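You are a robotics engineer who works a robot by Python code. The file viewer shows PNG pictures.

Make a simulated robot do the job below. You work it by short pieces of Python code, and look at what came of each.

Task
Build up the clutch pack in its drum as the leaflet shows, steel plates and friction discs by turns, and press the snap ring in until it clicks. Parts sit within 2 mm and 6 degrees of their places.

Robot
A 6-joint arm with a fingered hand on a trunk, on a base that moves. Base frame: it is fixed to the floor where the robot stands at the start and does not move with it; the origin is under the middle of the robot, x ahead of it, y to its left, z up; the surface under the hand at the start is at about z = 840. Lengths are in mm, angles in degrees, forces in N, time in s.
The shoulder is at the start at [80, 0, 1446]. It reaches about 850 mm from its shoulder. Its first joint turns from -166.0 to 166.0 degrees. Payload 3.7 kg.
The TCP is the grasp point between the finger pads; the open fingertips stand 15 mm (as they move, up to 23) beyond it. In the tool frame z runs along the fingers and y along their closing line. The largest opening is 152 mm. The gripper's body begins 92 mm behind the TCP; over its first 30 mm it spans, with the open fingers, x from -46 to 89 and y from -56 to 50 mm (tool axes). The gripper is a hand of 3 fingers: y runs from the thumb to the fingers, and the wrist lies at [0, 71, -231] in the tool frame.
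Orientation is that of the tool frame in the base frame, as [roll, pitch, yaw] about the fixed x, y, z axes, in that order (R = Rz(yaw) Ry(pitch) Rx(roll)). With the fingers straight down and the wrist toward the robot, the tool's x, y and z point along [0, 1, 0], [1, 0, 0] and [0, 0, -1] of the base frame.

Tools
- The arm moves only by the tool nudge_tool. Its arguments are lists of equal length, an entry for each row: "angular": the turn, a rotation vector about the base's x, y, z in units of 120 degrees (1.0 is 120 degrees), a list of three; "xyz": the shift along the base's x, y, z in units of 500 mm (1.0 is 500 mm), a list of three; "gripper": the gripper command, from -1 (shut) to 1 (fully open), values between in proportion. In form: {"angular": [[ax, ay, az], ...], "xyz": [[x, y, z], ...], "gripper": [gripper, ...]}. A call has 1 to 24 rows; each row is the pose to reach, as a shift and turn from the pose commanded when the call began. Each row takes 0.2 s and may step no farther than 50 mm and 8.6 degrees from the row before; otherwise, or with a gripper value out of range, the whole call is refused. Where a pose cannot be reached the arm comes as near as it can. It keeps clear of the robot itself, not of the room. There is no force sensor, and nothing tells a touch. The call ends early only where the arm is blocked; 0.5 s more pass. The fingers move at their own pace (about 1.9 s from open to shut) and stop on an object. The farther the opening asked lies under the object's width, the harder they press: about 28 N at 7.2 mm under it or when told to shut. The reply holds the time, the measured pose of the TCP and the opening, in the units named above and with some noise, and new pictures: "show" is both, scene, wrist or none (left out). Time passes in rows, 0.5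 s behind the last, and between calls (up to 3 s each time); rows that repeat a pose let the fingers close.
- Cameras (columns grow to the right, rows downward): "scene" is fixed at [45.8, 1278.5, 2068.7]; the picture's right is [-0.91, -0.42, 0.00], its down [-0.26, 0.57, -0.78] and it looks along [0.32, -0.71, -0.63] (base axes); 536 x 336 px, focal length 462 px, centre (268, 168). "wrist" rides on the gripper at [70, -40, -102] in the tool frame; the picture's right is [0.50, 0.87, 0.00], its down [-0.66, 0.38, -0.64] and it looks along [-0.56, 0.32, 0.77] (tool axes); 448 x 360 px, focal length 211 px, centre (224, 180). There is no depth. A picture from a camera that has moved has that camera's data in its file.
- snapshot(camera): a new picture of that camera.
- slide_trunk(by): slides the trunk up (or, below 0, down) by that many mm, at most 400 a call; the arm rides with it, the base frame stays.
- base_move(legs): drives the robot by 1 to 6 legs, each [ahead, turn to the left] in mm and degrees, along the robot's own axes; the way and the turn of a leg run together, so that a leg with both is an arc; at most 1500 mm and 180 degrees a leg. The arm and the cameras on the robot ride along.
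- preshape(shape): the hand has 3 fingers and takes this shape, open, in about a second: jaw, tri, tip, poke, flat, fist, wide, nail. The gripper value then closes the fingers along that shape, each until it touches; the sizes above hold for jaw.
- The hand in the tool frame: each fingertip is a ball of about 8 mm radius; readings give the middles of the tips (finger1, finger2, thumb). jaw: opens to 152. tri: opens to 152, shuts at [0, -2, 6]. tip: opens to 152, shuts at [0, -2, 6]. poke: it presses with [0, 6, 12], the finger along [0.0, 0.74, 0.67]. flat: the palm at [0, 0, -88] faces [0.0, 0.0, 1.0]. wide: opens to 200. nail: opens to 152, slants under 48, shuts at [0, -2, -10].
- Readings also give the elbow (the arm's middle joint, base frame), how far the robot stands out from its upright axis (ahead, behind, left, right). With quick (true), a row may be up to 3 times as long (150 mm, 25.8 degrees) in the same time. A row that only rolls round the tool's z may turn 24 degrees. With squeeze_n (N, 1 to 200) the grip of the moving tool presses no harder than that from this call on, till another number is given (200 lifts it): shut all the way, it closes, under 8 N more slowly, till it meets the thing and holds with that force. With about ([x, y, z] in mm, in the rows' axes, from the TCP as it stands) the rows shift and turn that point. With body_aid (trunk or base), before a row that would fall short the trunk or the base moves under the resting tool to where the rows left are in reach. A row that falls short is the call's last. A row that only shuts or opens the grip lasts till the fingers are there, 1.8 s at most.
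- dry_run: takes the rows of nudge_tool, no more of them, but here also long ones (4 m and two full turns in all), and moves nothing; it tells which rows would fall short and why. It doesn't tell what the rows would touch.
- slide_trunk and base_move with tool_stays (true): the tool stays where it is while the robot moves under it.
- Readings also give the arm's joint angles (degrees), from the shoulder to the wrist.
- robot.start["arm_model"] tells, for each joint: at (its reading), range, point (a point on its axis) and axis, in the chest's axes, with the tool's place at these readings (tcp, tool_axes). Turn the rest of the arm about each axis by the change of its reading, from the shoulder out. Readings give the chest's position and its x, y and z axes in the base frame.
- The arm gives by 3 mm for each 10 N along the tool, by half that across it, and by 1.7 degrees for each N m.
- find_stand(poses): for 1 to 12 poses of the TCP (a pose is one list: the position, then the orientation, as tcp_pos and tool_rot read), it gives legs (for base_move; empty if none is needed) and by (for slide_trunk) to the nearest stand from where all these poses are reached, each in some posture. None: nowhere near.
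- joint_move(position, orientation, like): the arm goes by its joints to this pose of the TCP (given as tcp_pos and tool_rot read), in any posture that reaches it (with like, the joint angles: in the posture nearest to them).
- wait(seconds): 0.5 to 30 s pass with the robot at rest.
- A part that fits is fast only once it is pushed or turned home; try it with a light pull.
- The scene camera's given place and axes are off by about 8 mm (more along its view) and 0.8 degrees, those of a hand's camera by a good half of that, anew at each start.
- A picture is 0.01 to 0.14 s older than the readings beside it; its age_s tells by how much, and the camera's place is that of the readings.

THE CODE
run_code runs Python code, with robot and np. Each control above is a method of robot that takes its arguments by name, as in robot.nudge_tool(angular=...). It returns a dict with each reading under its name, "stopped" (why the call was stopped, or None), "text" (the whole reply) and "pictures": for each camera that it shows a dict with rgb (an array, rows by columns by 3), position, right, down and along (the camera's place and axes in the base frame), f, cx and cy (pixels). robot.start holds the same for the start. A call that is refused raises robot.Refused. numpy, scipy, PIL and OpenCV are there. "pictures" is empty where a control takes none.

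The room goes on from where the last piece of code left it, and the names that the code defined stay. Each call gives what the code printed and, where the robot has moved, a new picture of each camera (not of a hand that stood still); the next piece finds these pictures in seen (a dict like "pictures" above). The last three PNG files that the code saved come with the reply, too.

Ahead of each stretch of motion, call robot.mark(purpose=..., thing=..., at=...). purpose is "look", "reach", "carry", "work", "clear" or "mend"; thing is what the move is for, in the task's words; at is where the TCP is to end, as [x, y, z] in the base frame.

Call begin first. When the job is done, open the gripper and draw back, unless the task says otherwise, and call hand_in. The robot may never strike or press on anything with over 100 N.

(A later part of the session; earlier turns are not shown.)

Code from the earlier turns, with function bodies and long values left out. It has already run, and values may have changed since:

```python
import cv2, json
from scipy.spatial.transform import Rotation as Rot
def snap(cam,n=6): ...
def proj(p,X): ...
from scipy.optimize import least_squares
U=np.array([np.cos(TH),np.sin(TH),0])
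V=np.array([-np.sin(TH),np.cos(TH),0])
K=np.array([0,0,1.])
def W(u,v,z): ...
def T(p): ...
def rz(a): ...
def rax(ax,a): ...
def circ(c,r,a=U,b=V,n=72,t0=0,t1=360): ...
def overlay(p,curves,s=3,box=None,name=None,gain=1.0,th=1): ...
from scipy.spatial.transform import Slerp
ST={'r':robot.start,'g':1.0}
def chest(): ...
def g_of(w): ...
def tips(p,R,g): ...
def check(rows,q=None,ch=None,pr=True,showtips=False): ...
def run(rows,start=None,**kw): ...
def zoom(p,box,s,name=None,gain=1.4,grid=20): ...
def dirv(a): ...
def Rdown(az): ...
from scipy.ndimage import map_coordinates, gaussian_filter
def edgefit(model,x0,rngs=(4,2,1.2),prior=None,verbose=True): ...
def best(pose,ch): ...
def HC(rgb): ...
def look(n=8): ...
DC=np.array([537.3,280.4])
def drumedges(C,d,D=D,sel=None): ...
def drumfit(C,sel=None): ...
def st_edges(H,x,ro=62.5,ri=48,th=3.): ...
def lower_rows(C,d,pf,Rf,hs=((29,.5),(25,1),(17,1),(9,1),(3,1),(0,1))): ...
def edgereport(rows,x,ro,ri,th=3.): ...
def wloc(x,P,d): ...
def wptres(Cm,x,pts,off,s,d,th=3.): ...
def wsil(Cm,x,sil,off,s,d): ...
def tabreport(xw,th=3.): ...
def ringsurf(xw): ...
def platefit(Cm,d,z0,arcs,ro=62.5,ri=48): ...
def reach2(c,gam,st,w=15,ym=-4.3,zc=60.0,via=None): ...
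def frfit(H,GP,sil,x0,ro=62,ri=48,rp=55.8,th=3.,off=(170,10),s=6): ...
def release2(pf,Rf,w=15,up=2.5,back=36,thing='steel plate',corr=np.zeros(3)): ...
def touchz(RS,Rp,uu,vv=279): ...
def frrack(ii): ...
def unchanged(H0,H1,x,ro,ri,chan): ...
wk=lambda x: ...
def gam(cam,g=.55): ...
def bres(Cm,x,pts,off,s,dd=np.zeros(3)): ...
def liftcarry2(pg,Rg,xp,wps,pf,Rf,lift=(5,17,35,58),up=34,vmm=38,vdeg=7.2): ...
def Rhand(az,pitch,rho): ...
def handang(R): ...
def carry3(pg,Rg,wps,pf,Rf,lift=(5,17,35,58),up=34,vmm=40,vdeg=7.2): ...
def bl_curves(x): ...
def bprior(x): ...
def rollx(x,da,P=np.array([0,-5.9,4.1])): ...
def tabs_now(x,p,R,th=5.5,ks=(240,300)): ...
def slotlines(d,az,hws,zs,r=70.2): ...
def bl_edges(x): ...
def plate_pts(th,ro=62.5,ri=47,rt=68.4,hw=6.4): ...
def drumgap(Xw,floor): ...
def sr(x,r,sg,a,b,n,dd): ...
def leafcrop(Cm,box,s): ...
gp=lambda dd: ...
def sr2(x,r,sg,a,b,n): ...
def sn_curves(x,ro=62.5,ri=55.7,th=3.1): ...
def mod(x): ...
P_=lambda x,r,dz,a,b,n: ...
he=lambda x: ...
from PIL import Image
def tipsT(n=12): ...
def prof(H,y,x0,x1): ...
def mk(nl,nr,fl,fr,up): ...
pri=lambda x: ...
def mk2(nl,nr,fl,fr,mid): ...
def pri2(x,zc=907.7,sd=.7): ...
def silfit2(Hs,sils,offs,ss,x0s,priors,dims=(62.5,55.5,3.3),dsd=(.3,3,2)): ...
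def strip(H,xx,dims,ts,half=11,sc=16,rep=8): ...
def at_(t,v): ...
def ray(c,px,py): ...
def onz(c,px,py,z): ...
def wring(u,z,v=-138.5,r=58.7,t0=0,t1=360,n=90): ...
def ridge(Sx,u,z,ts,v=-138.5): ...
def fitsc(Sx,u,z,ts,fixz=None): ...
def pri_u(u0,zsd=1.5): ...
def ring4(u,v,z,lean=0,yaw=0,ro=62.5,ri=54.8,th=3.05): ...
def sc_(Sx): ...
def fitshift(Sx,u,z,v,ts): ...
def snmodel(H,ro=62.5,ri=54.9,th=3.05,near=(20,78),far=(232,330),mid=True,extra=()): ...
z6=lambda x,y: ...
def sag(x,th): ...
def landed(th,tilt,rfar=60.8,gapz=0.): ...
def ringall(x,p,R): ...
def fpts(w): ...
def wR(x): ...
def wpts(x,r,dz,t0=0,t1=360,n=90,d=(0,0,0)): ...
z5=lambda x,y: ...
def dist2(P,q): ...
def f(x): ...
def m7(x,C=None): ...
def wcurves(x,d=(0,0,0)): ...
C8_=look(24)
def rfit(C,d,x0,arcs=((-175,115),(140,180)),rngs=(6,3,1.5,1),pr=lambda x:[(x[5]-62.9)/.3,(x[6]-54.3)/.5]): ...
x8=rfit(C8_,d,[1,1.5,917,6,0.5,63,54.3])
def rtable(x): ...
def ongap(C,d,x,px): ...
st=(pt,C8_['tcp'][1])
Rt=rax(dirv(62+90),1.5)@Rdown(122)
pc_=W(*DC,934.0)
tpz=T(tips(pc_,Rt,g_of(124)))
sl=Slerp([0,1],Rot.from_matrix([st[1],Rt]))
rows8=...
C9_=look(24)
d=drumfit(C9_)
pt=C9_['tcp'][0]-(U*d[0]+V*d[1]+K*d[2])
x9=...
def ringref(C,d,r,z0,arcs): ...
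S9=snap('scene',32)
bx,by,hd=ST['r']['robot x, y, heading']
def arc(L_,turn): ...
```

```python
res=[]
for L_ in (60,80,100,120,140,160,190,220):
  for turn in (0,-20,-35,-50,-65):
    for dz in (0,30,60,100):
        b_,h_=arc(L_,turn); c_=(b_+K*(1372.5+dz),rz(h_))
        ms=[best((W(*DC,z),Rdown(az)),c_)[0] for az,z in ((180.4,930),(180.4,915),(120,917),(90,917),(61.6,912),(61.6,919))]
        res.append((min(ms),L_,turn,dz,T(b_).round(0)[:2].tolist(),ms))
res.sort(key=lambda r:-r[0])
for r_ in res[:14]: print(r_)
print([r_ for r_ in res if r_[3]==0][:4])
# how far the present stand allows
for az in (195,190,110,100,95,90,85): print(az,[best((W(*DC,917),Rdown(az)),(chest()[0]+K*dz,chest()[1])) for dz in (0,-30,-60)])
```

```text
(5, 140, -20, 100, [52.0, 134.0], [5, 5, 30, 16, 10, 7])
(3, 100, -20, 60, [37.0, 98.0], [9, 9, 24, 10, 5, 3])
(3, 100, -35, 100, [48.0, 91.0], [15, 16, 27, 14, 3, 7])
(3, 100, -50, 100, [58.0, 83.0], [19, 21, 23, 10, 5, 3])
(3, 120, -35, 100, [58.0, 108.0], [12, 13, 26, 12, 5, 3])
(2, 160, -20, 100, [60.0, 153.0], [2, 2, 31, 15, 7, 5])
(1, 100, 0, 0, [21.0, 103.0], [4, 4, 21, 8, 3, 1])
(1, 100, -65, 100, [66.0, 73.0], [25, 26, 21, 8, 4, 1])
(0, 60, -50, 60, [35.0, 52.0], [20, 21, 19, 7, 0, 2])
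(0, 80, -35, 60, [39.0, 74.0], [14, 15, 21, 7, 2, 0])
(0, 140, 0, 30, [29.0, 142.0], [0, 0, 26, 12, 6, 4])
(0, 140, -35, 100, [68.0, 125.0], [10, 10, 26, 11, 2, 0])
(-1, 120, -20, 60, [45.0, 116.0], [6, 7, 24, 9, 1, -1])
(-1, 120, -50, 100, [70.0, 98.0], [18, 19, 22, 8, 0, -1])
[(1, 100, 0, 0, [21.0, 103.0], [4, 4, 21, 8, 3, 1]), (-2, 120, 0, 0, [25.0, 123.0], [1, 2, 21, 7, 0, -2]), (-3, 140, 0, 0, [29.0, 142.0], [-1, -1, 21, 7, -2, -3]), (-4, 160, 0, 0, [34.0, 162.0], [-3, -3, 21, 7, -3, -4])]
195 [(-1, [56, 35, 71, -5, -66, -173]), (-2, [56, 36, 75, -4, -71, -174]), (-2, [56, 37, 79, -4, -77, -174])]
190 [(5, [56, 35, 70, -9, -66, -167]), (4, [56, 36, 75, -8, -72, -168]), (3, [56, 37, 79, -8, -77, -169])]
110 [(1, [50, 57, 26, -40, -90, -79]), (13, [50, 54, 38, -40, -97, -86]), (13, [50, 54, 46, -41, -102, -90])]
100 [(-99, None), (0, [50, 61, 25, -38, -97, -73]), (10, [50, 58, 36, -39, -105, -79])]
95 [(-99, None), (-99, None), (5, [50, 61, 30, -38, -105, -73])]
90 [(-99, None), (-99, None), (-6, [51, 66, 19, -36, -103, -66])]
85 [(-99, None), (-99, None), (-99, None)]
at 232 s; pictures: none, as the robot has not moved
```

```python
st=(pt,C9_['tcp'][1]); WR=97.5; GAP=120.4
Ra_=Rdown(GAP+60); sl=Slerp([0,1],Rot.from_matrix([st[1],Ra_])); pe=W(*DC,930.3)
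wts=np.r_[.6,np.ones(6),.7,.3]; ss=np.cumsum(wts)/wts.sum(); rows9=[]
for k,s_ in enumerate(ss):
    z=np.interp(s_,[0,.15,.55,1],[934.2,936,935.5,930.3]); p_=st[0]+(pe-st[0])*min(1,s_*2); p_[2]=z
    rows9.append((p_,sl(s_).as_matrix(),g_of(np.interp(s_,[0,.4],[116,WR]))))
print([(round(e,1),q.round().tolist()) for q,e in check(rows9,pr=False)][-1])
robot.mark(purpose='reach',thing='snap ring',at=pe.tolist())
r=run(rows9,start=st)
print(ST['r']['fingertips'])
CA=look(24)
d=drumfit(CA); pt=CA['tcp'][0]-(U*d[0]+V*d[1]+K*d[2]); print('d',d.round(2),'true',T(pt).round(1),'y az',np.degrees(np.arctan2(*T(CA['tcp'][1][:,1])[1::-1])).round(1),'z',T(CA['tcp'][1][:,2]).round(3))
def rfit2(C,d,x0,gap,fing):
    bad=[(gap,9)]+[(f,14) for f in fing]; ts=np.arange(0,360,1.); ok=np.ones(360,bool)
    for a,h in bad: ok&=np.abs((ts-a+180)%360-180)>h
    i0=np.where(~ok)[0][0]; arcs=[];a=None
    for i in range(i0,i0+361):
        if ok[i%360] and a is None: a=i
        if not ok[i%360] and a is not None:
            if i-a>12: arcs.append((a,i-1))
            a=None
    return rfit(C,d,x0,arcs=arcs,rngs=(3,1.5,1),pr=lambda x:[(x[5]-63.0)/.05,(x[6]-54.14)/.05])
np.set_printoptions(suppress=True)
xA=rfit2(CA,d,x9,GAP,(0,120,240))
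overlay(CA,wcurves(xA,d)+[(m[1],(255,0,255)) for m in drumedges(CA,d)],4,(90,30,350,260),'/tmp/b.png',gain=1.3);
```

```text
(np.float64(0.0), [54.0, 36.0, 71.0, -16.0, -70.0, -156.0])
t 234.0 stopped None uvz [536.8 278.3 930.9] rot [-179.9, -0.4, -112.4] w 97.7 q [54.2, 35.9, 0.0, 71.2, -16.3, -70.3, -156.0] chest [3.6, 5.5, 1372.5]
[[48.8, 28.0, 7.7], [-48.7, 27.8, 5.1], [-0.2, -56.7, 6.1]]
d [ 0.4  -0.83 -0.6 ] true [536.6 279.6 931. ] y az 179.9 z [ 0.002 -0.008 -1.   ]
fit [ -0.19   0.23 912.63   0.15   0.07  63.    54.14] sd [0.05 0.06 0.11 0.1  0.1  0.04 0.04] n [27, 30, 28, 30, 31, 31] mad 0.13
at 234 s; pictures: scene, wrist, b.png
```

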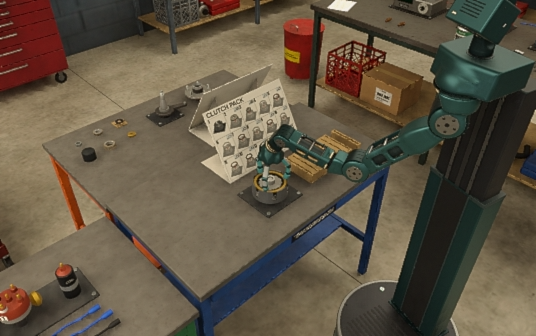

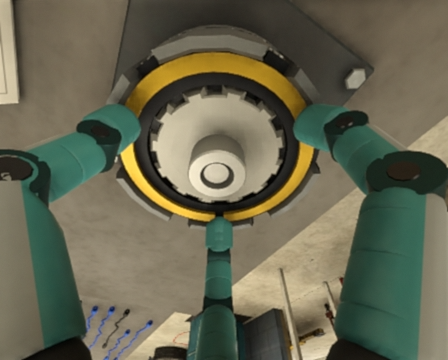

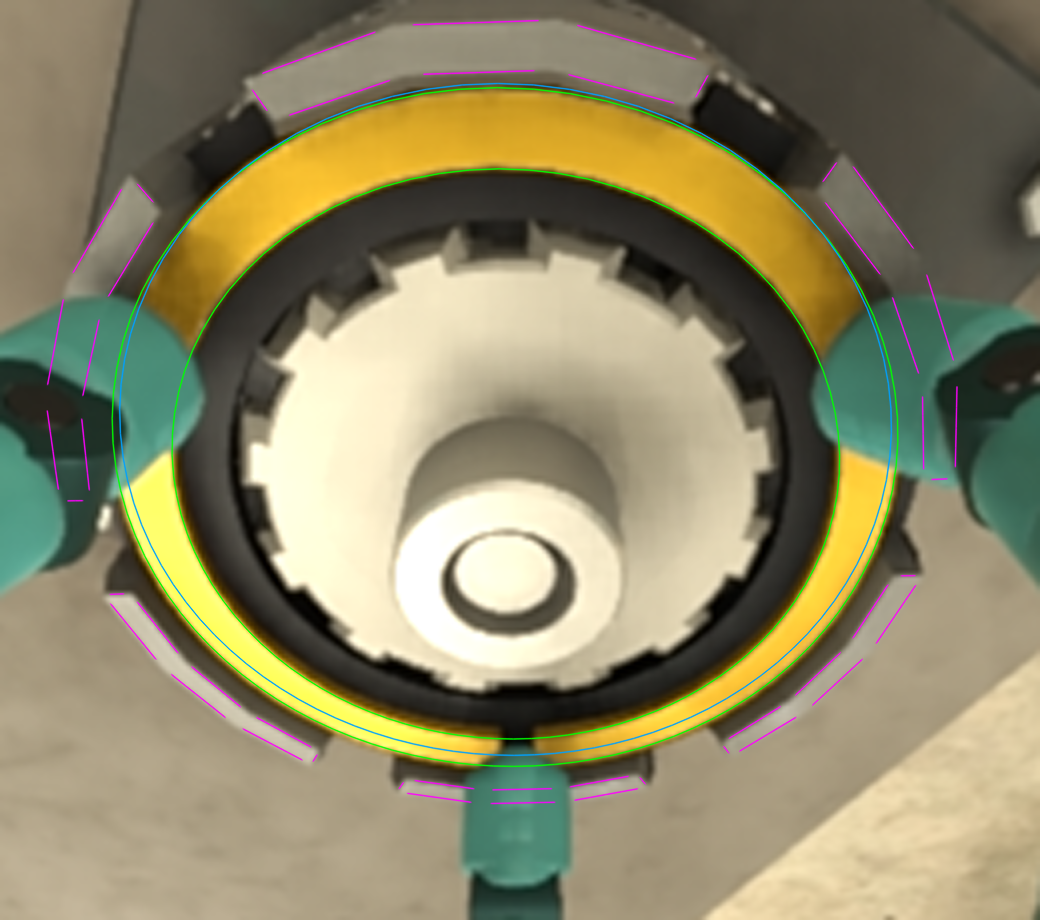

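```python
st=(pt,CA['tcp'][1]); g98=g_of(WR); ZT=924.4
drift=U*.35+V*.4-K*.35
def tw(az,z,az0=180.4): return (W(*DC,z)-drift*(az0-az)/60,Rdown(az),g98)
rowsA=[tw(180.4,926.8),tw(180.4,ZT),tw(178,ZT),tw(171,ZT),tw(163,ZT),tw(156,ZT)]
robot.mark(purpose='work',thing='snap ring',at=W(*DC,ZT).tolist())
r=run(rowsA,start=st)
print(ST['r']['fingertips'])
def state(gap,yaz,x0,name='/tmp/b.png'):
    C=look(24); d=drumfit(C); pt=C['tcp'][0]-(U*d[0]+V*d[1]+K*d[2]); R=C['tcp'][1]
    print('d',d.round(2),'true',T(pt).round(1),'cmd',T(ST['cmd'][0]).round(1),'y az',np.degrees(np.arctan2(*T(R[:,1])[1::-1])).round(1),'z',T(R[:,2]).round(3))
    x=rfit2(C,d,x0,gap,(yaz-60,yaz+60,yaz+180))
    overlay(C,wcurves(x,d)[:2]+[(m[1],(255,0,255)) for m in drumedges(C,d)]+[(np.array([wpts(x,r_,0,gap,gap+1,2,d)[0] for r_ in (50,66)]),(255,0,0))],4,(90,30,350,260),name,gain=1.3)
    return C,d,pt,x
CB,d,pt,xB=state(96,156,xA)
```

```text
t 235.7 stopped None uvz [539.4 278.5 926.9] rot [-179.9, 0.1, -136.0] w 97.6 q [51.8, 39.6, 0.0, 63.6, -30.1, -76.6, -130.3] chest [3.1, 5.1, 1372.5]
[[49.5, 28.4, 5.8], [-48.7, 27.8, 5.1], [-0.2, -56.1, 5.8]]
d [ 0.54 -0.9  -0.72] true [538.3 279.6 927.3] cmd [537.2 280.2 924.5] y az 156.3 z [ 0.     0.001 -1.   ]
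fit [ -0.1    0.59 911.47   0.17  -0.04  62.98  54.16] sd [0.05 0.07 0.11 0.11 0.09 0.05 0.04] n [28, 31, 31, 31, 27, 30] mad 0.25
at 236 s; pictures: scene, wrist, b.png
```

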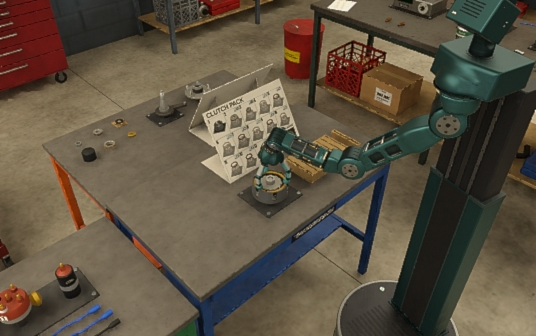

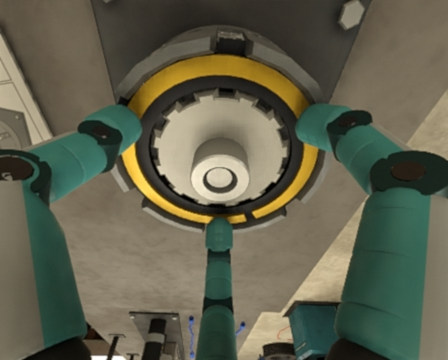

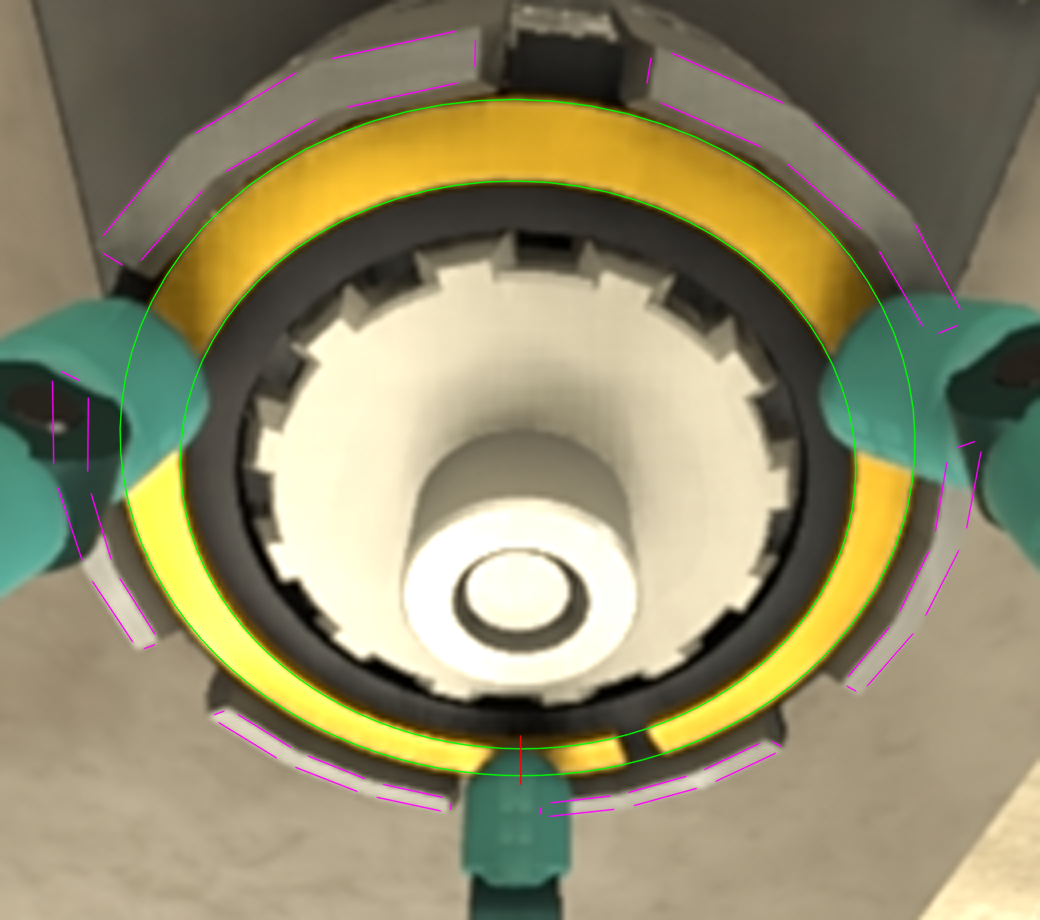

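```python
def gapaz(C,d,x,a0,half=12,rs=(56.5,58.5,60.5)):
    img=np.asarray(C['rgb'],float); g=img[...,0]+img[...,1]*.5; ts=np.linspace(a0-half,a0+half,241); pr=0
    for r_ in rs:
        Q=proj(C,wpts(x,r_,0,a0-half,a0+half,241,d)); pr=pr+map_coordinates(g,[Q[:,1]-.5,Q[:,0]-.5],order=3)/len(rs)
    dd=np.gradient(pr); a,b=ts[dd.argmin()],ts[dd.argmax()]; return round(a,2),round(b,2),round((a+b)/2,2)
d8=drumfit(C8_); d9=drumfit(C9_); dA=drumfit(CA)
def psi(C,d): return edgefit(lambda e:drumedges(C,e),np.r_[d,0],rngs=(1.5,1),prior=lambda e:e/[1,1,1,2],verbose=False)
print('on rim',gapaz(C8_,d8,x8,121),psi(C8_,d8).round(2))
print('dropped in',gapaz(C9_,d9,x9,121),psi(C9_,d9).round(2))
print('before touch',gapaz(CA,dA,xA,121,rs=(55.5,56.5)),psi(CA,dA).round(2))
print('now',gapaz(CB,d,xB,121,half=9),psi(CB,d).round(2))
a=zoom(CA,(170,0,290,90),8,gain=1.8); b=zoom(CB,(170,0,290,90),8,gain=1.8)
Image.fromarray(np.vstack([a,b])).save('/tmp/a.png')
```

```text
on rim (np.float64(117.2), np.float64(124.3), np.float64(120.75)) [ 0.01  0.43 -0.61 -0.32]
dropped in (np.float64(117.0), np.float64(124.0), np.float64(120.5)) [-0.55 -1.3  -0.66 -0.11]
before touch (np.float64(117.2), np.float64(124.6), np.float64(120.9)) [ 0.39 -0.83 -0.59  0.04]
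now (np.float64(117.02), np.float64(124.08), np.float64(120.55)) [ 0.53 -0.9  -0.72 -0.4 ]
at 236 s; pictures: a.png
```

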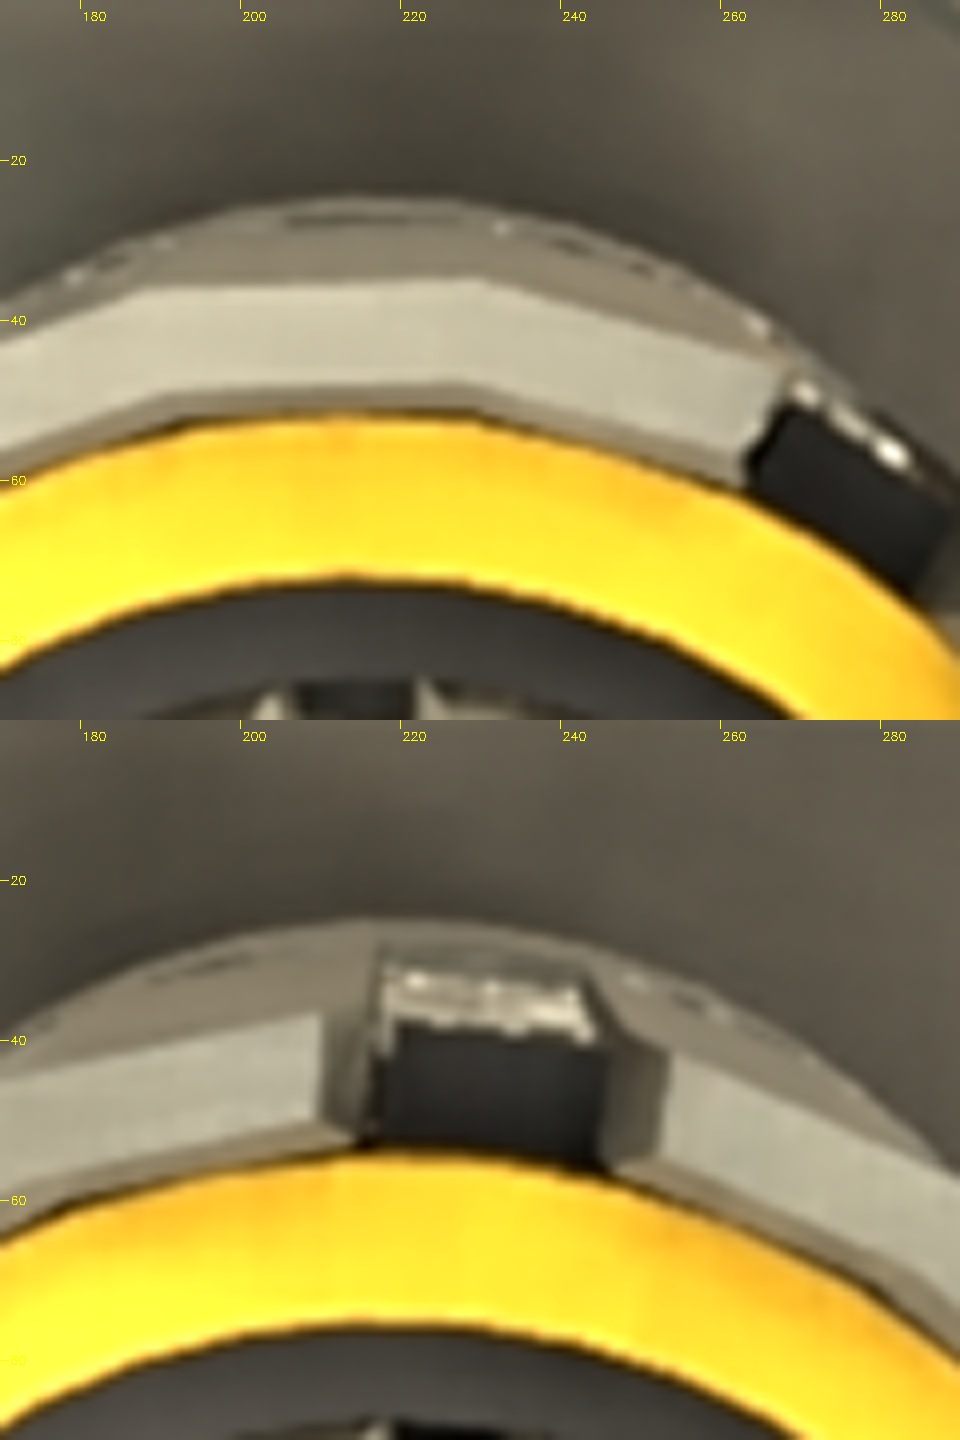

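```python
pc0,Rc0=ST['cmd']; off=-U*.8+V*.6
def pz_(z): p_=pc0+off; p_=p_.copy(); p_[2]=z; return (p_,Rc0,g98)
robot.mark(purpose='work',thing='snap ring',at=W(*DC,925).tolist())
r=run([pz_(921.5),pz_(918),pz_(915),pz_(913.5),pz_(913.5)],start=ST['cmd'])
print(ST['r']['fingertips'])
CC,d,pt,xC=state(120.6,156,xB)
print('force about',round((pt[2]-913.5)/.3),'N')
```

```text
t 237.2 stopped None uvz [538.2 278.6 927.1] rot [179.6, -0.1, -135.7] w 97.2 q [51.8, 40.5, 0.0, 61.4, -30.0, -75.8, -129.9] chest [-0.1, 4.3, 1371.6]
[[49.5, 28.4, 5.8], [-48.7, 27.8, 5.1], [-0.2, -56.1, 5.8]]
d [ 0.3  -1.4  -0.21] true [538.4 280.2 926.6] cmd [536.4 280.8 913.5] y az 156.5 z [-0.008  0.001 -1.   ]
fit [ -0.03   0.63 911.41   0.31   0.06  62.98  54.17] sd [0.05 0.08 0.12 0.11 0.09 0.05 0.05] n [22, 24, 31, 31, 27, 30] mad 0.23
force about 44 N
at 237 s; pictures: scene, wrist, b.png
```

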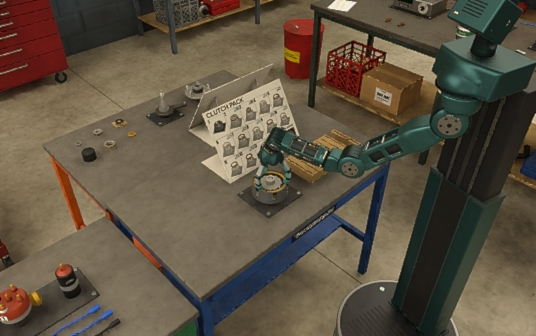

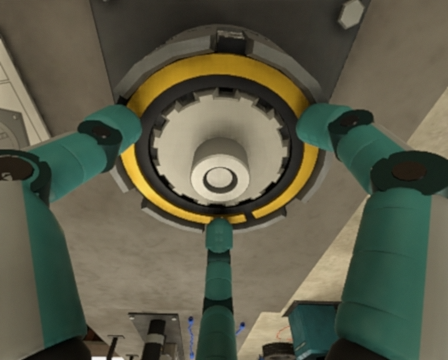

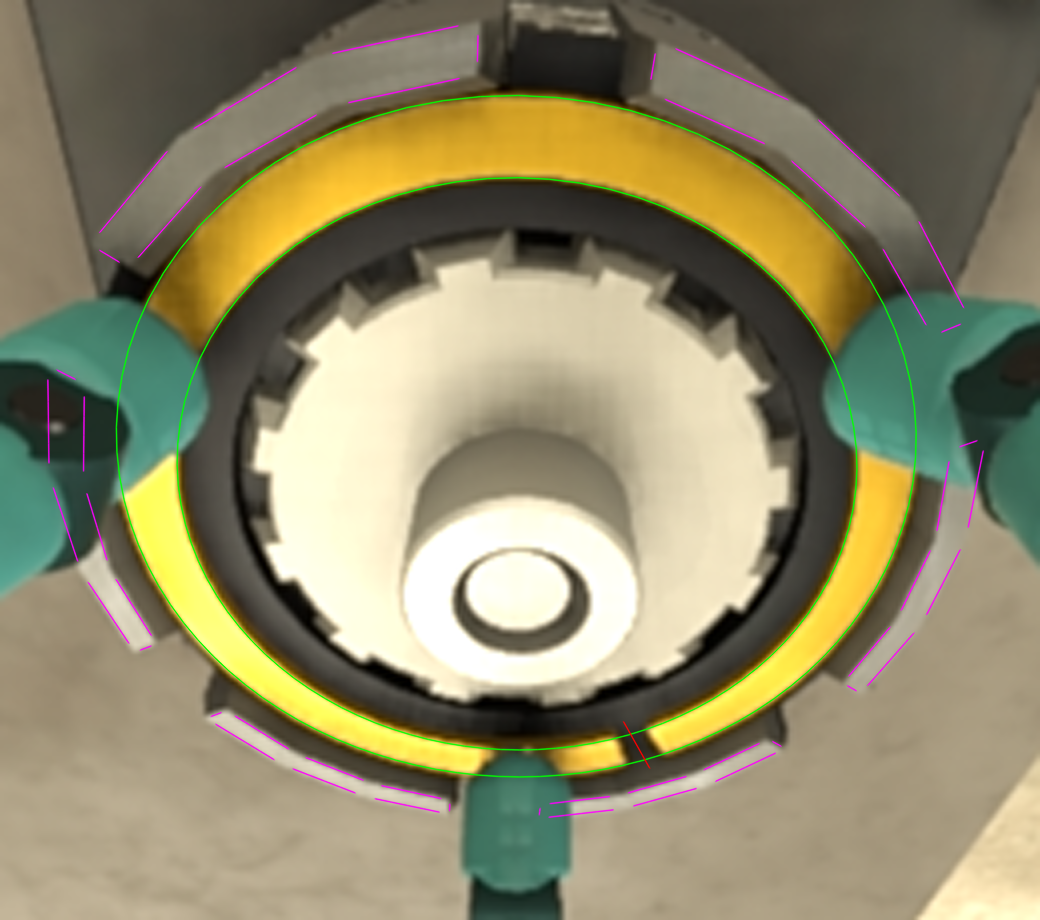

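```python
def circfit(C,d,r,z0,arcs,pol=0,ch=None,rg=(2,1.2,1),fixr=.01):
    def m(x): return [(C,circ(W(DC[0]+d[0]+x[0],DC[1]+d[1]+x[1],d[2]+x[2]),x[3],U,V,int((b-a)/2),a,b),pol,ch) for a,b in arcs]
    return edgefit(m,[0,0,z0,r],rngs=rg,prior=lambda x:[(x[3]-r)/fixr])
dB=drumfit(CB); dC=drumfit(CC)
for nm,C_,d_,ya in (('dropped',C9_,d9,122),('before',CA,dA,180),('9N',CB,dB,156),('44N',CC,dC,156.5)):
    ca=ya+120   # bearing of the camera
    print(nm)
    circfit(C_,d_,18,928.5,((ca+70,ca+290),(ca-50,ca+50)))
    circfit(C_,d_,47.0,907.9,((ca+70,ca+130),(ca+230,ca+290),(ca-60,ca+60)),rg=(2.5,1.5,1))
    circfit(C_,d_,54.14,912,((ca+80,ca+165),(ca+215,ca+280),(ca-45,ca+45)),ch=(1,.6,-.8))
    circfit(C_,d_,63,912,((ca+80,ca+165),(ca+215,ca+280),(ca-45,ca+45)),ch=(1,.6,-.8))
a=zoom(CA,(130,130,310,240),6,gain=2.2); b=zoom(CC,(130,130,310,240),6,gain=2.2)
Image.fromarray(np.vstack([a,b])).save('/tmp/a.png')
```

```text
dropped
fit [ -0.37  -0.01 928.04  18.  ] sd [0.08 0.11 0.21 0.01] n [81, 51] mad 0.19
fit [ -0.39   0.18 908.    47.  ] sd [0.04 0.06 0.08 0.01] n [31, 31, 44] mad 0.14
fit [  0.33   0.14 912.55  54.14] sd [0.03 0.03 0.06 0.01] n [43, 31, 46] mad 0.01
fit [  0.32   0.33 912.85  63.  ] sd [0.03 0.03 0.05 0.01] n [43, 31, 46] mad 0.12
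before
fit [ -0.56  -0.28 928.57  18.  ] sd [0.08 0.12 0.18 0.01] n [78, 42] mad 0.14
fit [ -0.54   0.07 908.15  47.  ] sd [0.03 0.04 0.08 0.01] n [31, 30, 43] mad 0.1
fit [ -0.15   0.16 912.59  54.14] sd [0.03 0.03 0.06 0.01] n [43, 33, 46] mad 0.11
fit [ -0.2    0.34 912.91  63.  ] sd [0.03 0.04 0.05 0.01] n [39, 31, 46] mad 0.12
9N
fit [ -0.72  -0.22 928.67  18.  ] sd [0.07 0.14 0.18 0.01] n [81, 43] mad 0.19
fit [  0.14   0.88 906.49  47.  ] sd [0.04 0.06 0.12 0.01] n [29, 15, 42] mad 0.14
fit [ -0.06   0.48 911.43  54.14] sd [0.03 0.03 0.05 0.01] n [43, 33, 46] mad 0.02
fit [ -0.07   0.73 911.71  63.  ] sd [0.03 0.03 0.05 0.01] n [40, 32, 46] mad 0.11
44N
fit [ -0.32  -0.47 928.87  18.  ] sd [0.04 0.13 0.18 0.01] n [81, 51] mad 0.19
fit [ -0.43   0.11 908.05  47.  ] sd [0.03 0.05 0.08 0.01] n [31, 30, 49] mad 0.12
fit [ -0.01   0.47 911.42  54.14] sd [0.03 0.03 0.05 0.01] n [43, 33, 46] mad 0.01
fit [ -0.04   0.73 911.69  63.  ] sd [0.03 0.03 0.05 0.01] n [40, 32, 46] mad 0.11
at 237 s; pictures: a.png
```

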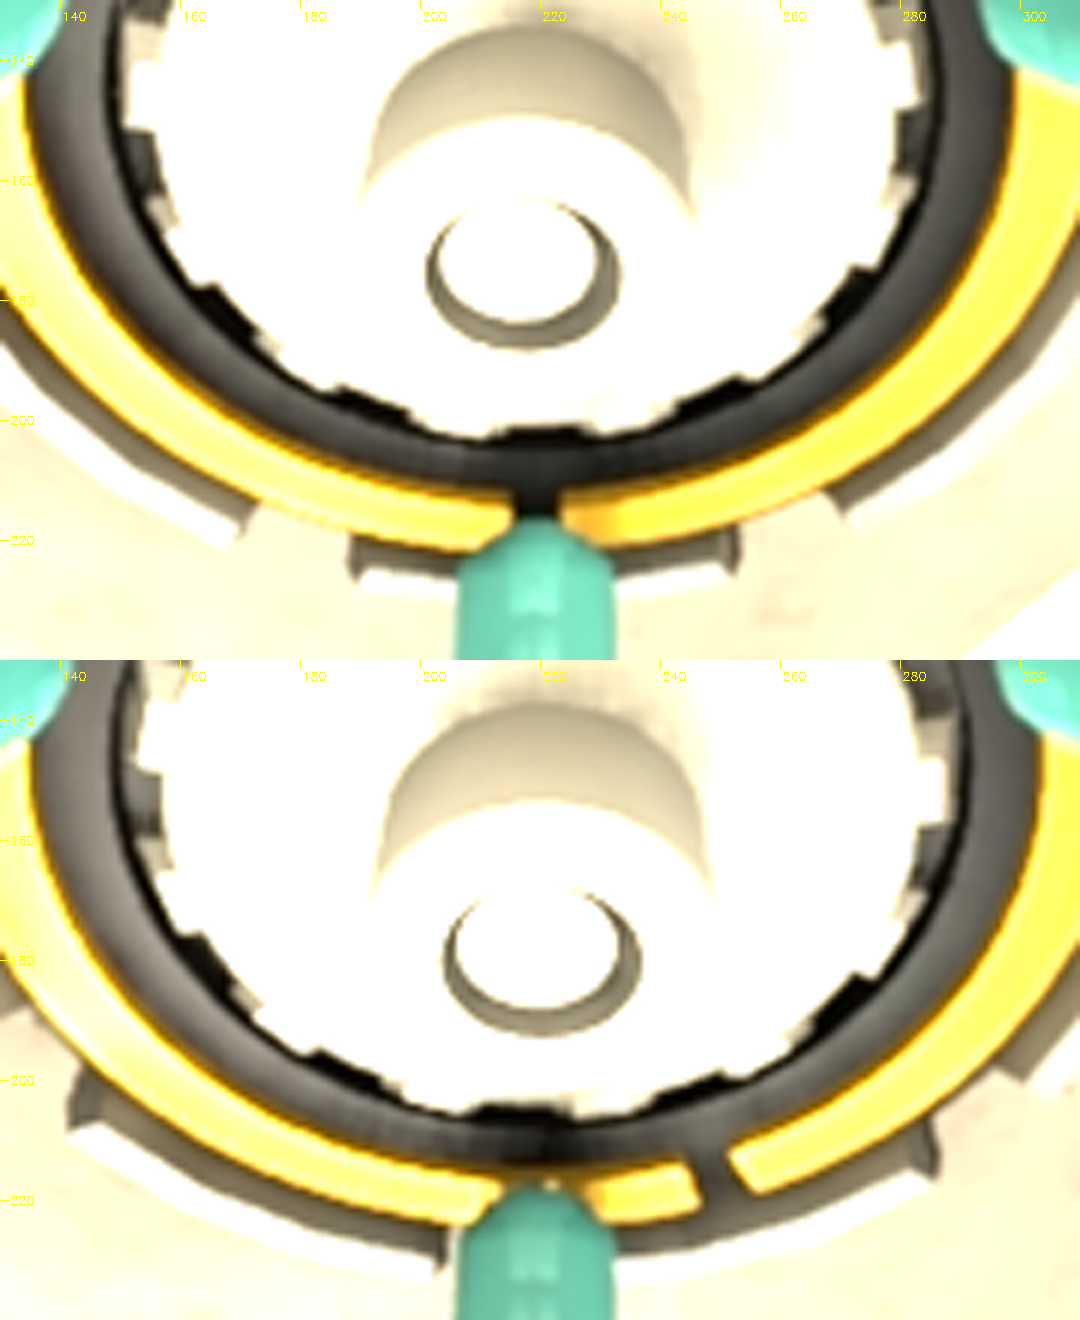

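```python
robot.mark(purpose='clear',thing='snap ring',at=W(*DC,936).tolist())
r=run([pz_(919),pz_(926),pz_(933),pz_(936)],start=ST['cmd'])
print(ST['r']['fingertips'])
CD,d,pt,xD=state(120.6,156,xC)
ca=276
circfit(CD,d,47.0,907.9,((ca+70,ca+130),(ca+230,ca+290),(ca-60,ca+60)),rg=(2.5,1.5,1))
circfit(CD,d,54.14,912,((ca+80,ca+165),(ca+215,ca+280),(ca-45,ca+45)),ch=(1,.6,-.8))
circfit(CD,d,63,912,((ca+80,ca+165),(ca+215,ca+280),(ca-45,ca+45)),ch=(1,.6,-.8))
print(gapaz(CD,d,xD,121,half=9))
```

```text
t 238.5 stopped None uvz [535.7 280.8 935.9] rot [-180.0, 0.5, -136.1] w 98.5 q [51.6, 39.4, 0.0, 66.0, -29.9, -78.5, -130.8] chest [4.0, 5.3, 1372.9]
[[48.6, 27.4, 7.2], [-50.1, 29.2, 6.9], [-0.5, -57.3, 6.2]]
d [ 0.23 -0.39  0.04] true [535.9 281.2 935.8] cmd [536.4 280.8 936. ] y az 156.2 z [ 0.003  0.007 -1.   ]
fit [ -0.05   0.64 911.29   0.45  -0.01  62.99  54.16] sd [0.05 0.07 0.13 0.13 0.11 0.05 0.04] n [20, 22, 31, 31, 26, 29] mad 0.24
fit [  0.27   0.86 906.08  47.  ] sd [0.05 0.07 0.15 0.01] n [29, 21, 43] mad 0.22
fit [ -0.     0.48 911.35  54.14] sd [0.03 0.03 0.06 0.01] n [42, 32, 46] mad 0.0
fit [ -0.01   0.72 911.71  63.  ] sd [0.04 0.03 0.06 0.01] n [38, 29, 46] mad 0.1
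(np.float64(117.25), np.float64(124.22), np.float64(120.74))
at 238 s; pictures: scene, wrist, b.png
```

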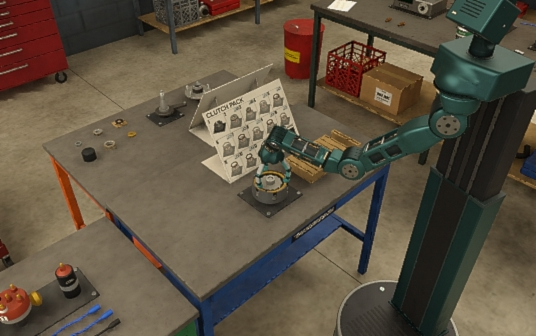

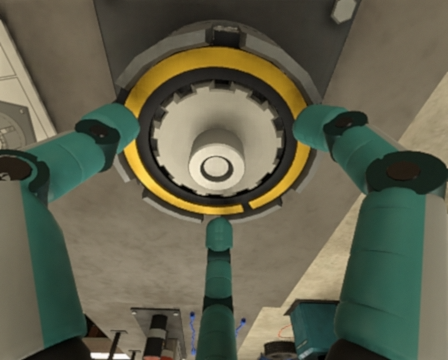

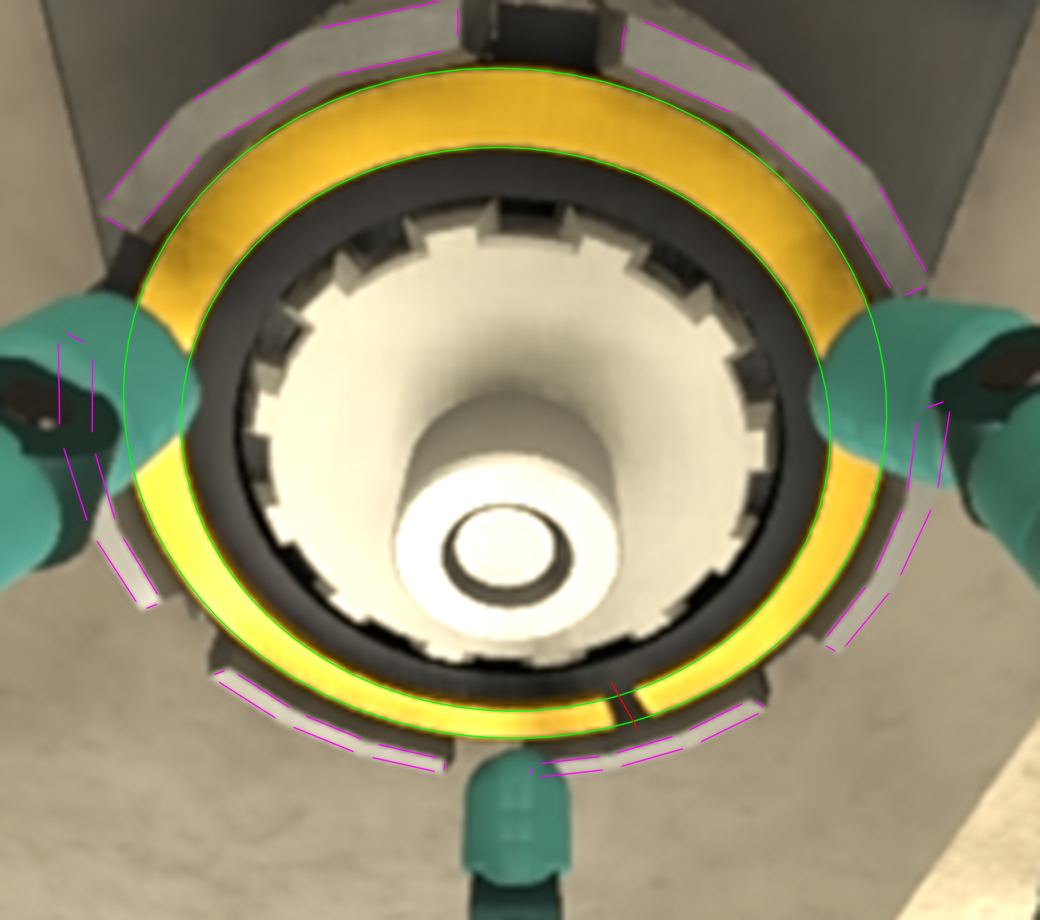

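```python
HCc=HC(CC['rgb'])
def ballsil(H,c,r):
    v=c-np.array(H['position']); D=np.linalg.norm(v); v/=D; a=np.cross(v,[0,0,1.]); a/=np.linalg.norm(a); b=np.cross(v,a)
    return circ(c-v*r*r/D,r*np.sqrt(1-r*r/D/D),a,b,60)
tp=np.array([[49.2,28.3,6.0],[-48.9,28.1,5.9],[0,-56.5,6.0]])
cv=[(ballsil(HCc,t_,8),(255,0,0)) for t_ in tp]+[t_[None] for t_ in tp]
a=overlay(HCc,cv,9,(85,90,160,165),gain=1.5); b=overlay(HCc,cv,9,(280,90,355,165),gain=1.5)
c_=overlay(HCc,cv,15,(197,203,242,248),gain=1.5); e_=overlay(HC(CB['rgb']),cv,15,(197,203,242,248),gain=1.5)
Image.fromarray(np.vstack([np.hstack([a,b]),np.hstack([c_,e_])])).save('/tmp/a.png')
SD=snap('scene',32); zoom(sc_(SD),(245,150,295,205),16,'/tmp/b.png',gain=1.3,grid=10);
```

```text
at 238 s; pictures: a.png, b.png
```

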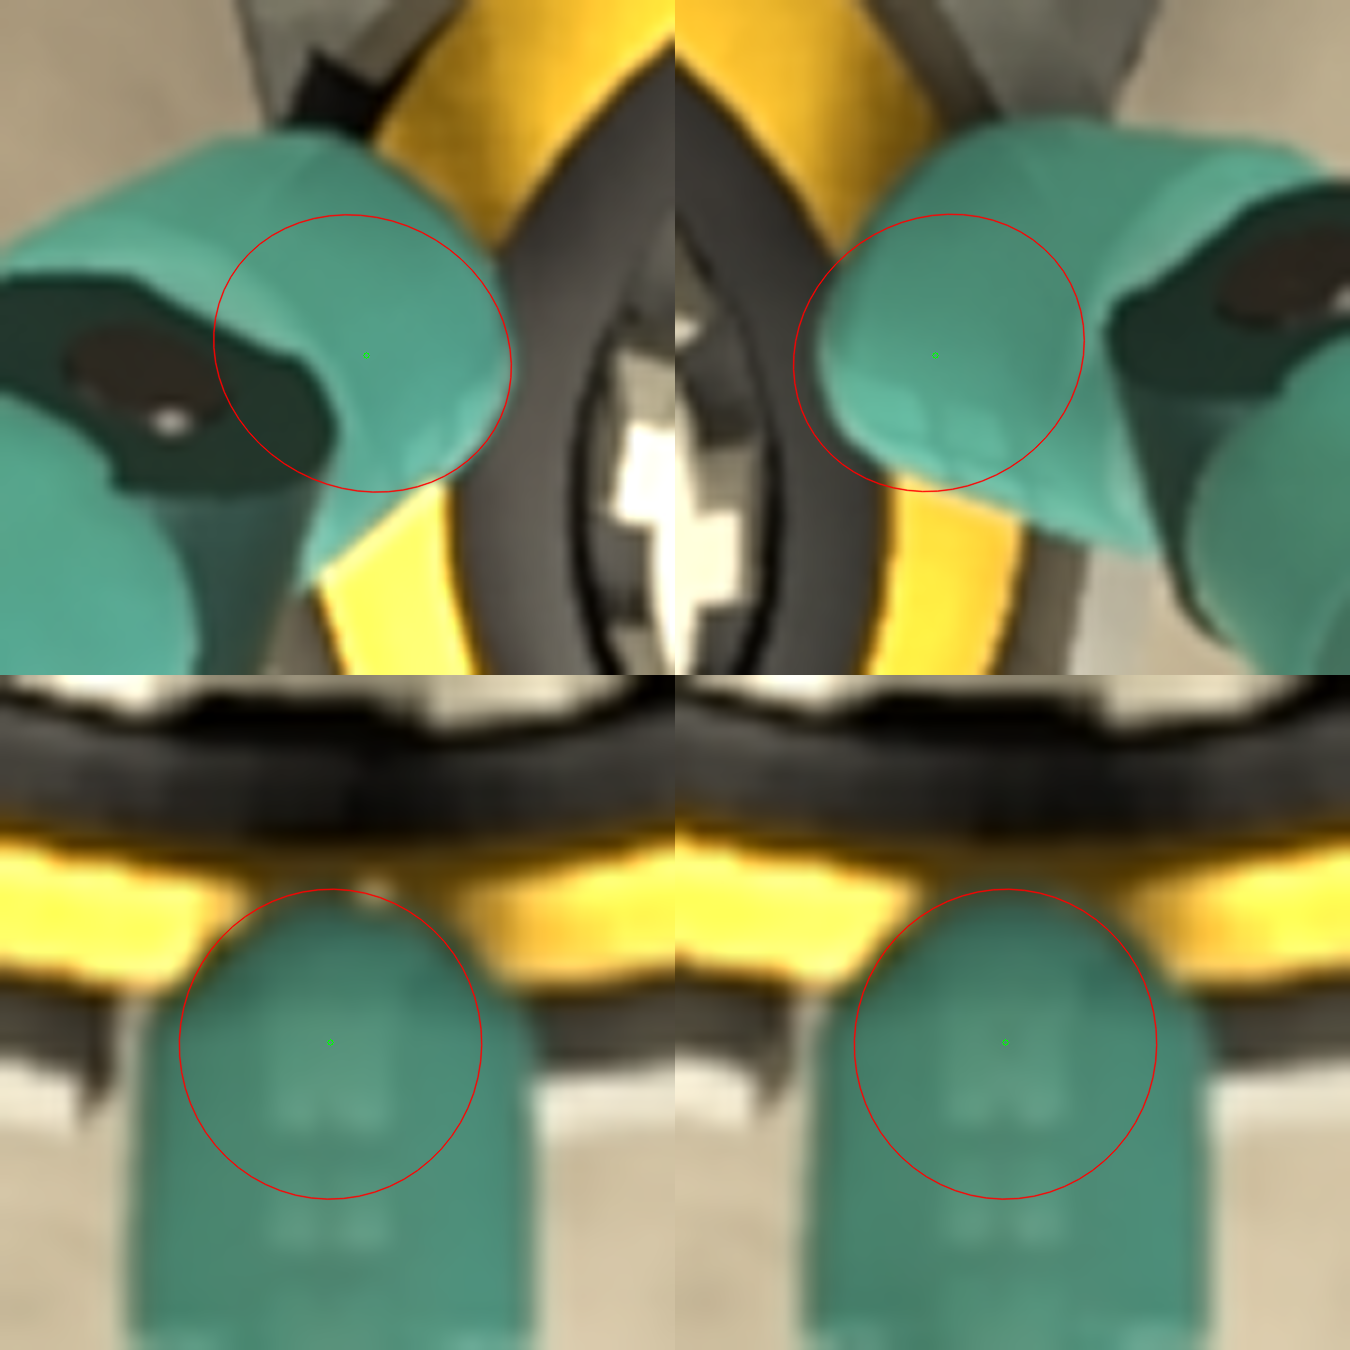

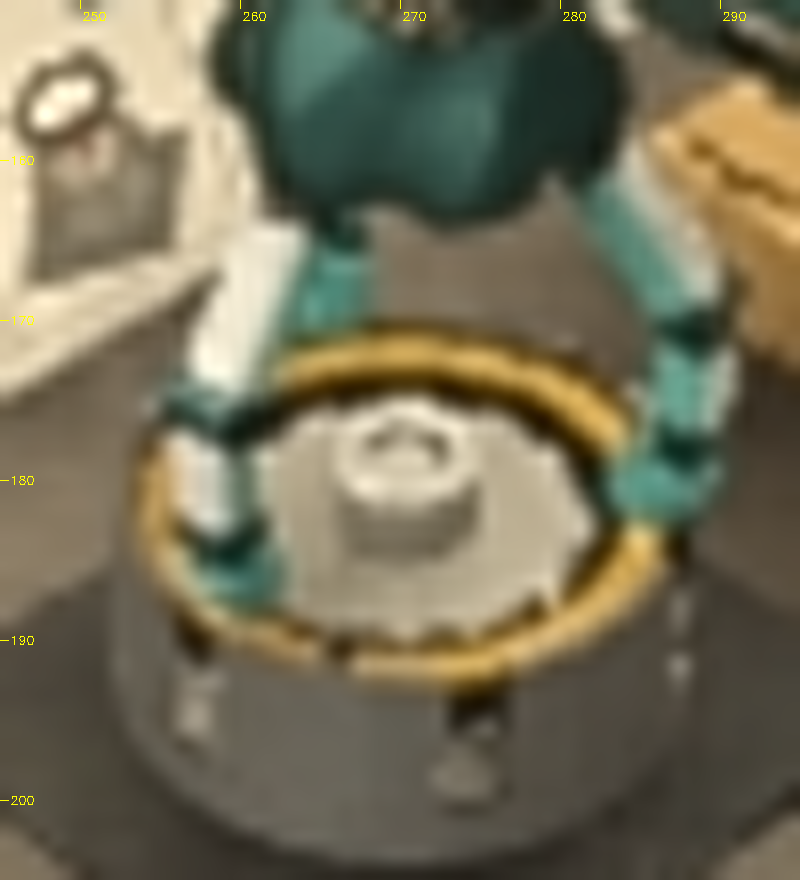

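```python
def contour(H,box):
    img=np.asarray(H['rgb'],float)[box[1]:box[3],box[0]:box[2]]; s=8
    im=cv2.resize(img,None,fx=s,fy=s,interpolation=cv2.INTER_CUBIC); t=(im[...,1]-im[...,0])/(im.sum(2)/3+25)
    return t,s
sets={'thumb':(270,[(85+x/9,90+y/9) for x,y in [(20,255),(80,215),(150,175),(220,138),(280,130),(330,133),(375,152),(430,190),(475,237),(500,282),(514,340),(515,390),(495,450),(455,483),(400,515),(320,575)]]),
      'f1':(30,[(280+(x-675)/9,90+y/9) for x,y in [(1250,142),(1170,132),(1070,118),(1000,125),(950,150),(900,195),(850,250),(825,300),(816,360),(832,425),(880,470),(960,500),(1030,525),(1140,553)]]),
      'f2':(150,[(197+x/15,203+(y-675)/15) for x,y in [(132,1250),(135,1100),(150,1020),(190,970),(240,920),(330,893),(420,915),(480,965),(525,1020),(538,1100),(540,1250)]])}
def shape(pa_,n=28):
    """points of the tip in (radial, tangential, z) about the ball centre"""
    r0,z0,th,a,b,c,flat,tap=pa_; t=np.radians(th); ax=np.array([-np.sin(t),0,np.cos(t)]); ou=np.array([np.cos(t),0,np.sin(t)]); tg=np.array([0,1.,0])
    ph=np.linspace(0,2*np.pi,2*n,endpoint=False); P=[]
    for el in np.linspace(0,np.pi/2,n//2):
        P.append(np.outer(a*np.cos(el)*np.cos(ph),ou)+np.outer(b*np.cos(el)*np.sin(ph)+flat*np.sign(np.sin(ph)),tg)+c*np.sin(el)*ax)
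    for L_ in (4,8,12,16,20): P.append(np.outer((a+tap*L_)*np.cos(ph),ou)+np.outer(b*np.sin(ph)+flat*np.sign(np.sin(ph)),tg)-L_*ax)
    return np.vstack(P)+[r0,0,z0]
def totool(P,ang,rr,z=6): 
    e=np.array([np.cos(np.radians(ang)),np.sin(np.radians(ang)),0]); return np.outer(P[:,0]+rr,e)+np.outer(P[:,1],np.cross(K,e))+np.outer(P[:,2]+z,K)
def f(y):
    P=shape(y[:8]); out=[]
    for k,(nm,(ang,px)) in enumerate(sets.items()):
        Q=proj(HCc,totool(P,ang,56.5+y[8+k])+np.array([y[11],y[12],0])); hull=cv2.convexHull(Q.astype(np.float32))[:,0].astype(float)
        A=hull; B=np.roll(hull,-1,0); t=B-A; t/=np.linalg.norm(t,axis=1)[:,None]+1e-9; n=np.stack([t[:,1],-t[:,0]],1); n*=np.sign(((A-hull.mean(0))*n).sum(1))[:,None]
        out+=[((np.array(q)-A)*n).sum(1).max() for q in px]
    return np.r_[np.array(out)/.3,y[8:11]/.7,y[11:13]/.5,y[7]/.1,(y[6]-2)/3]
for th0 in (30,50):
    s_=least_squares(f,[3,-2,th0,10,8,11,2,0,0,0,0,0,0],diff_step=None,x_scale=[1,1,5,1,1,1,1,.1,1,1,1,1,1],jac='3-point',loss='soft_l1'); ys=s_.x; P=shape(ys[:8])
    i=P[:,2].argmax(); print(ys.round(2),'rms',(s_.fun[:41].std()*.3).round(2),'lowest: dr',P[i,0].round(1),'dz',P[i,2].round(1))
    for h in (1,2,4,5,6.2,7.2,9): m=np.abs(P[:,2]-(P[i,2]-h))<.45; print('   h',h,'outer dr',P[m,0].max().round(1),'inner',P[m,0].min().round(1),'half-width',P[m,1].max().round(1))
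cv=[]
for k,(nm,(ang,px)) in enumerate(sets.items()):
    X=totool(P,ang,56.5+ys[8+k])+np.array([ys[11],ys[12],0]); idx=cv2.convexHull(proj(HCc,X).astype(np.float32),returnPoints=False)[:,0]; cv.append((X[np.r_[idx,idx[0]]],(255,0,0)))
a=overlay(HCc,cv,9,(85,90,160,165),gain=1.5); b=overlay(HCc,cv,9,(280,90,355,165),gain=1.5); c_=overlay(HCc,cv,15,(197,203,242,248),gain=1.5)
Image.fromarray(np.hstack([a,b,c_])).resize((1500,500)).save('/tmp/a.png')
```

```text
[ 3.69 -0.5  18.11 11.55  9.63  9.41  0.98 -0.29 -1.1   1.36  0.17  0.64
 -0.18] rms 1.03 lowest: dr 4.8 dz 9.1
   h 1 outer dr 10.0 inner -0.6 half-width 5.9
   h 2 outer dr 12.1 inner -2.6 half-width 7.2
   h 4 outer dr 13.6 inner -5.0 half-width 9.0
   h 5 outer dr 14.2 inner -5.8 half-width 9.5
   h 6.2 outer dr 14.7 inner -6.5 half-width 10.0
   h 7.2 outer dr 12.3 inner -7.0 half-width 10.3
   h 9 outer dr 6.1 inner -7.4 half-width 10.5
[ 3.87 -1.58 16.92 11.85 11.24 10.29 -0.66 -0.28 -1.58  0.58 -0.06  1.32
 -0.46] rms 1.06 lowest: dr 5.1 dz 8.9
   h 1 outer dr 10.4 inner -0.7 half-width 4.7
   h 2 outer dr 11.5 inner -3.0 half-width 6.4
   h 4 outer dr 13.4 inner -5.0 half-width 8.4
   h 5 outer dr 14.2 inner -5.9 half-width 9.0
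   h 6.2 outer dr 14.8 inner -6.6 half-width 9.8
   h 7.2 outer dr 15.2 inner -6.9 half-width 10.0
   h 9 outer dr 9.9 inner -7.6 half-width 10.5
at 238 s; pictures: a.png
```

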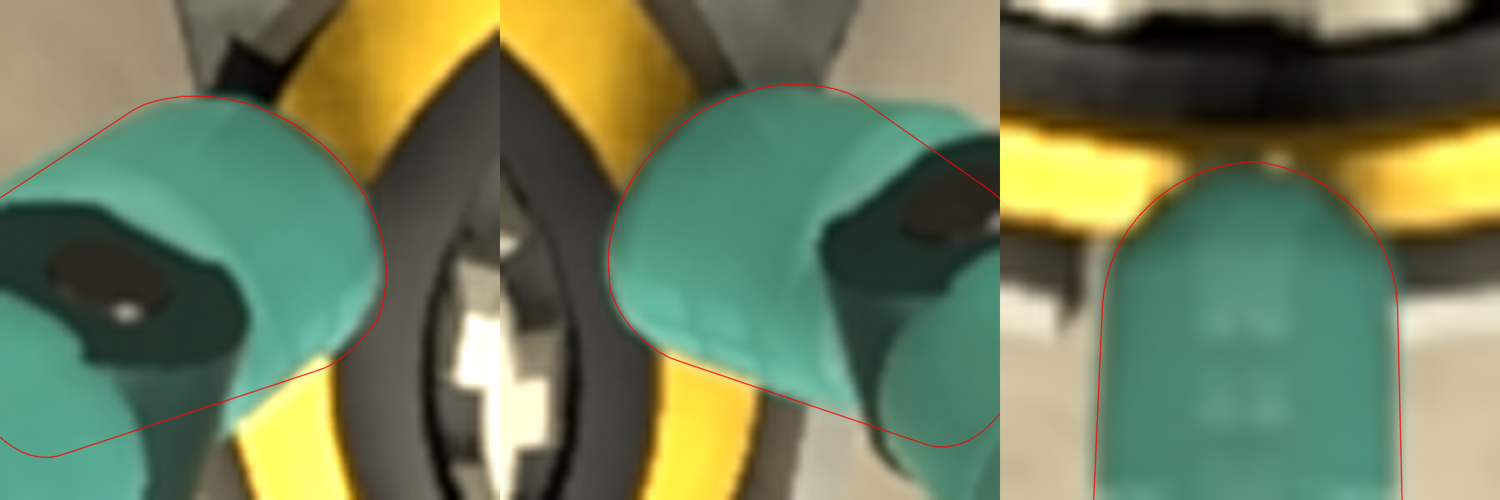

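```python
st=(pt,CD['tcp'][1]); g86=g_of(86)
def tw(az,z): return (W(*DC,z),Rdown(az),g86)
rowsB=[tw(156.5,934),tw(157,929),tw(157,925),tw(157,923),tw(154,923),tw(149.5,923),tw(146,923)]
robot.mark(purpose='work',thing='snap ring',at=W(*DC,924).tolist())
r=run(rowsB,start=st)
print(ST['r']['fingertips'])
CE,d,pt,xE=state(120.6,146,xD)
ca=266
circfit(CE,d,54.14,912,((ca+80,ca+165),(ca+235,ca+280),(ca-45,ca+45)),ch=(1,.6,-.8))
print(gapaz(CE,d,xE,116,half=14),psi(CE,d).round(2))
```

```text
t 240.2 stopped None uvz [539.7 279.3 925.8] rot [-179.4, 0.2, -145.9] w 86.6 q [50.7, 41.7, 0.0, 58.9, -35.1, -79.9, -119.4] chest [3.2, 6.3, 1372.1]
[[43.7, 26.4, 6.1], [-43.8, 25.2, 6.1], [-0.1, -51.9, 6.5]]
d [ 0.28  0.38 -1.72] true [539.4 279.2 927.3] cmd [537.3 280.4 923. ] y az 146.4 z [ 0.01  -0.003 -1.   ]
fit [  0.33  -1.76 912.88   0.36  -0.01  62.98  54.16] sd [0.05 0.07 0.12 0.13 0.09 0.05 0.05] n [17, 18, 31, 31, 26, 28] mad 0.23
fit [  0.33  -1.9  912.92  54.14] sd [0.03 0.03 0.06 0.01] n [41, 21, 46] mad 0.01
(np.float64(117.05), np.float64(124.17), np.float64(120.61)) [ 0.48  0.44 -1.71 -0.27]
at 240 s; pictures: scene, wrist, b.png
```

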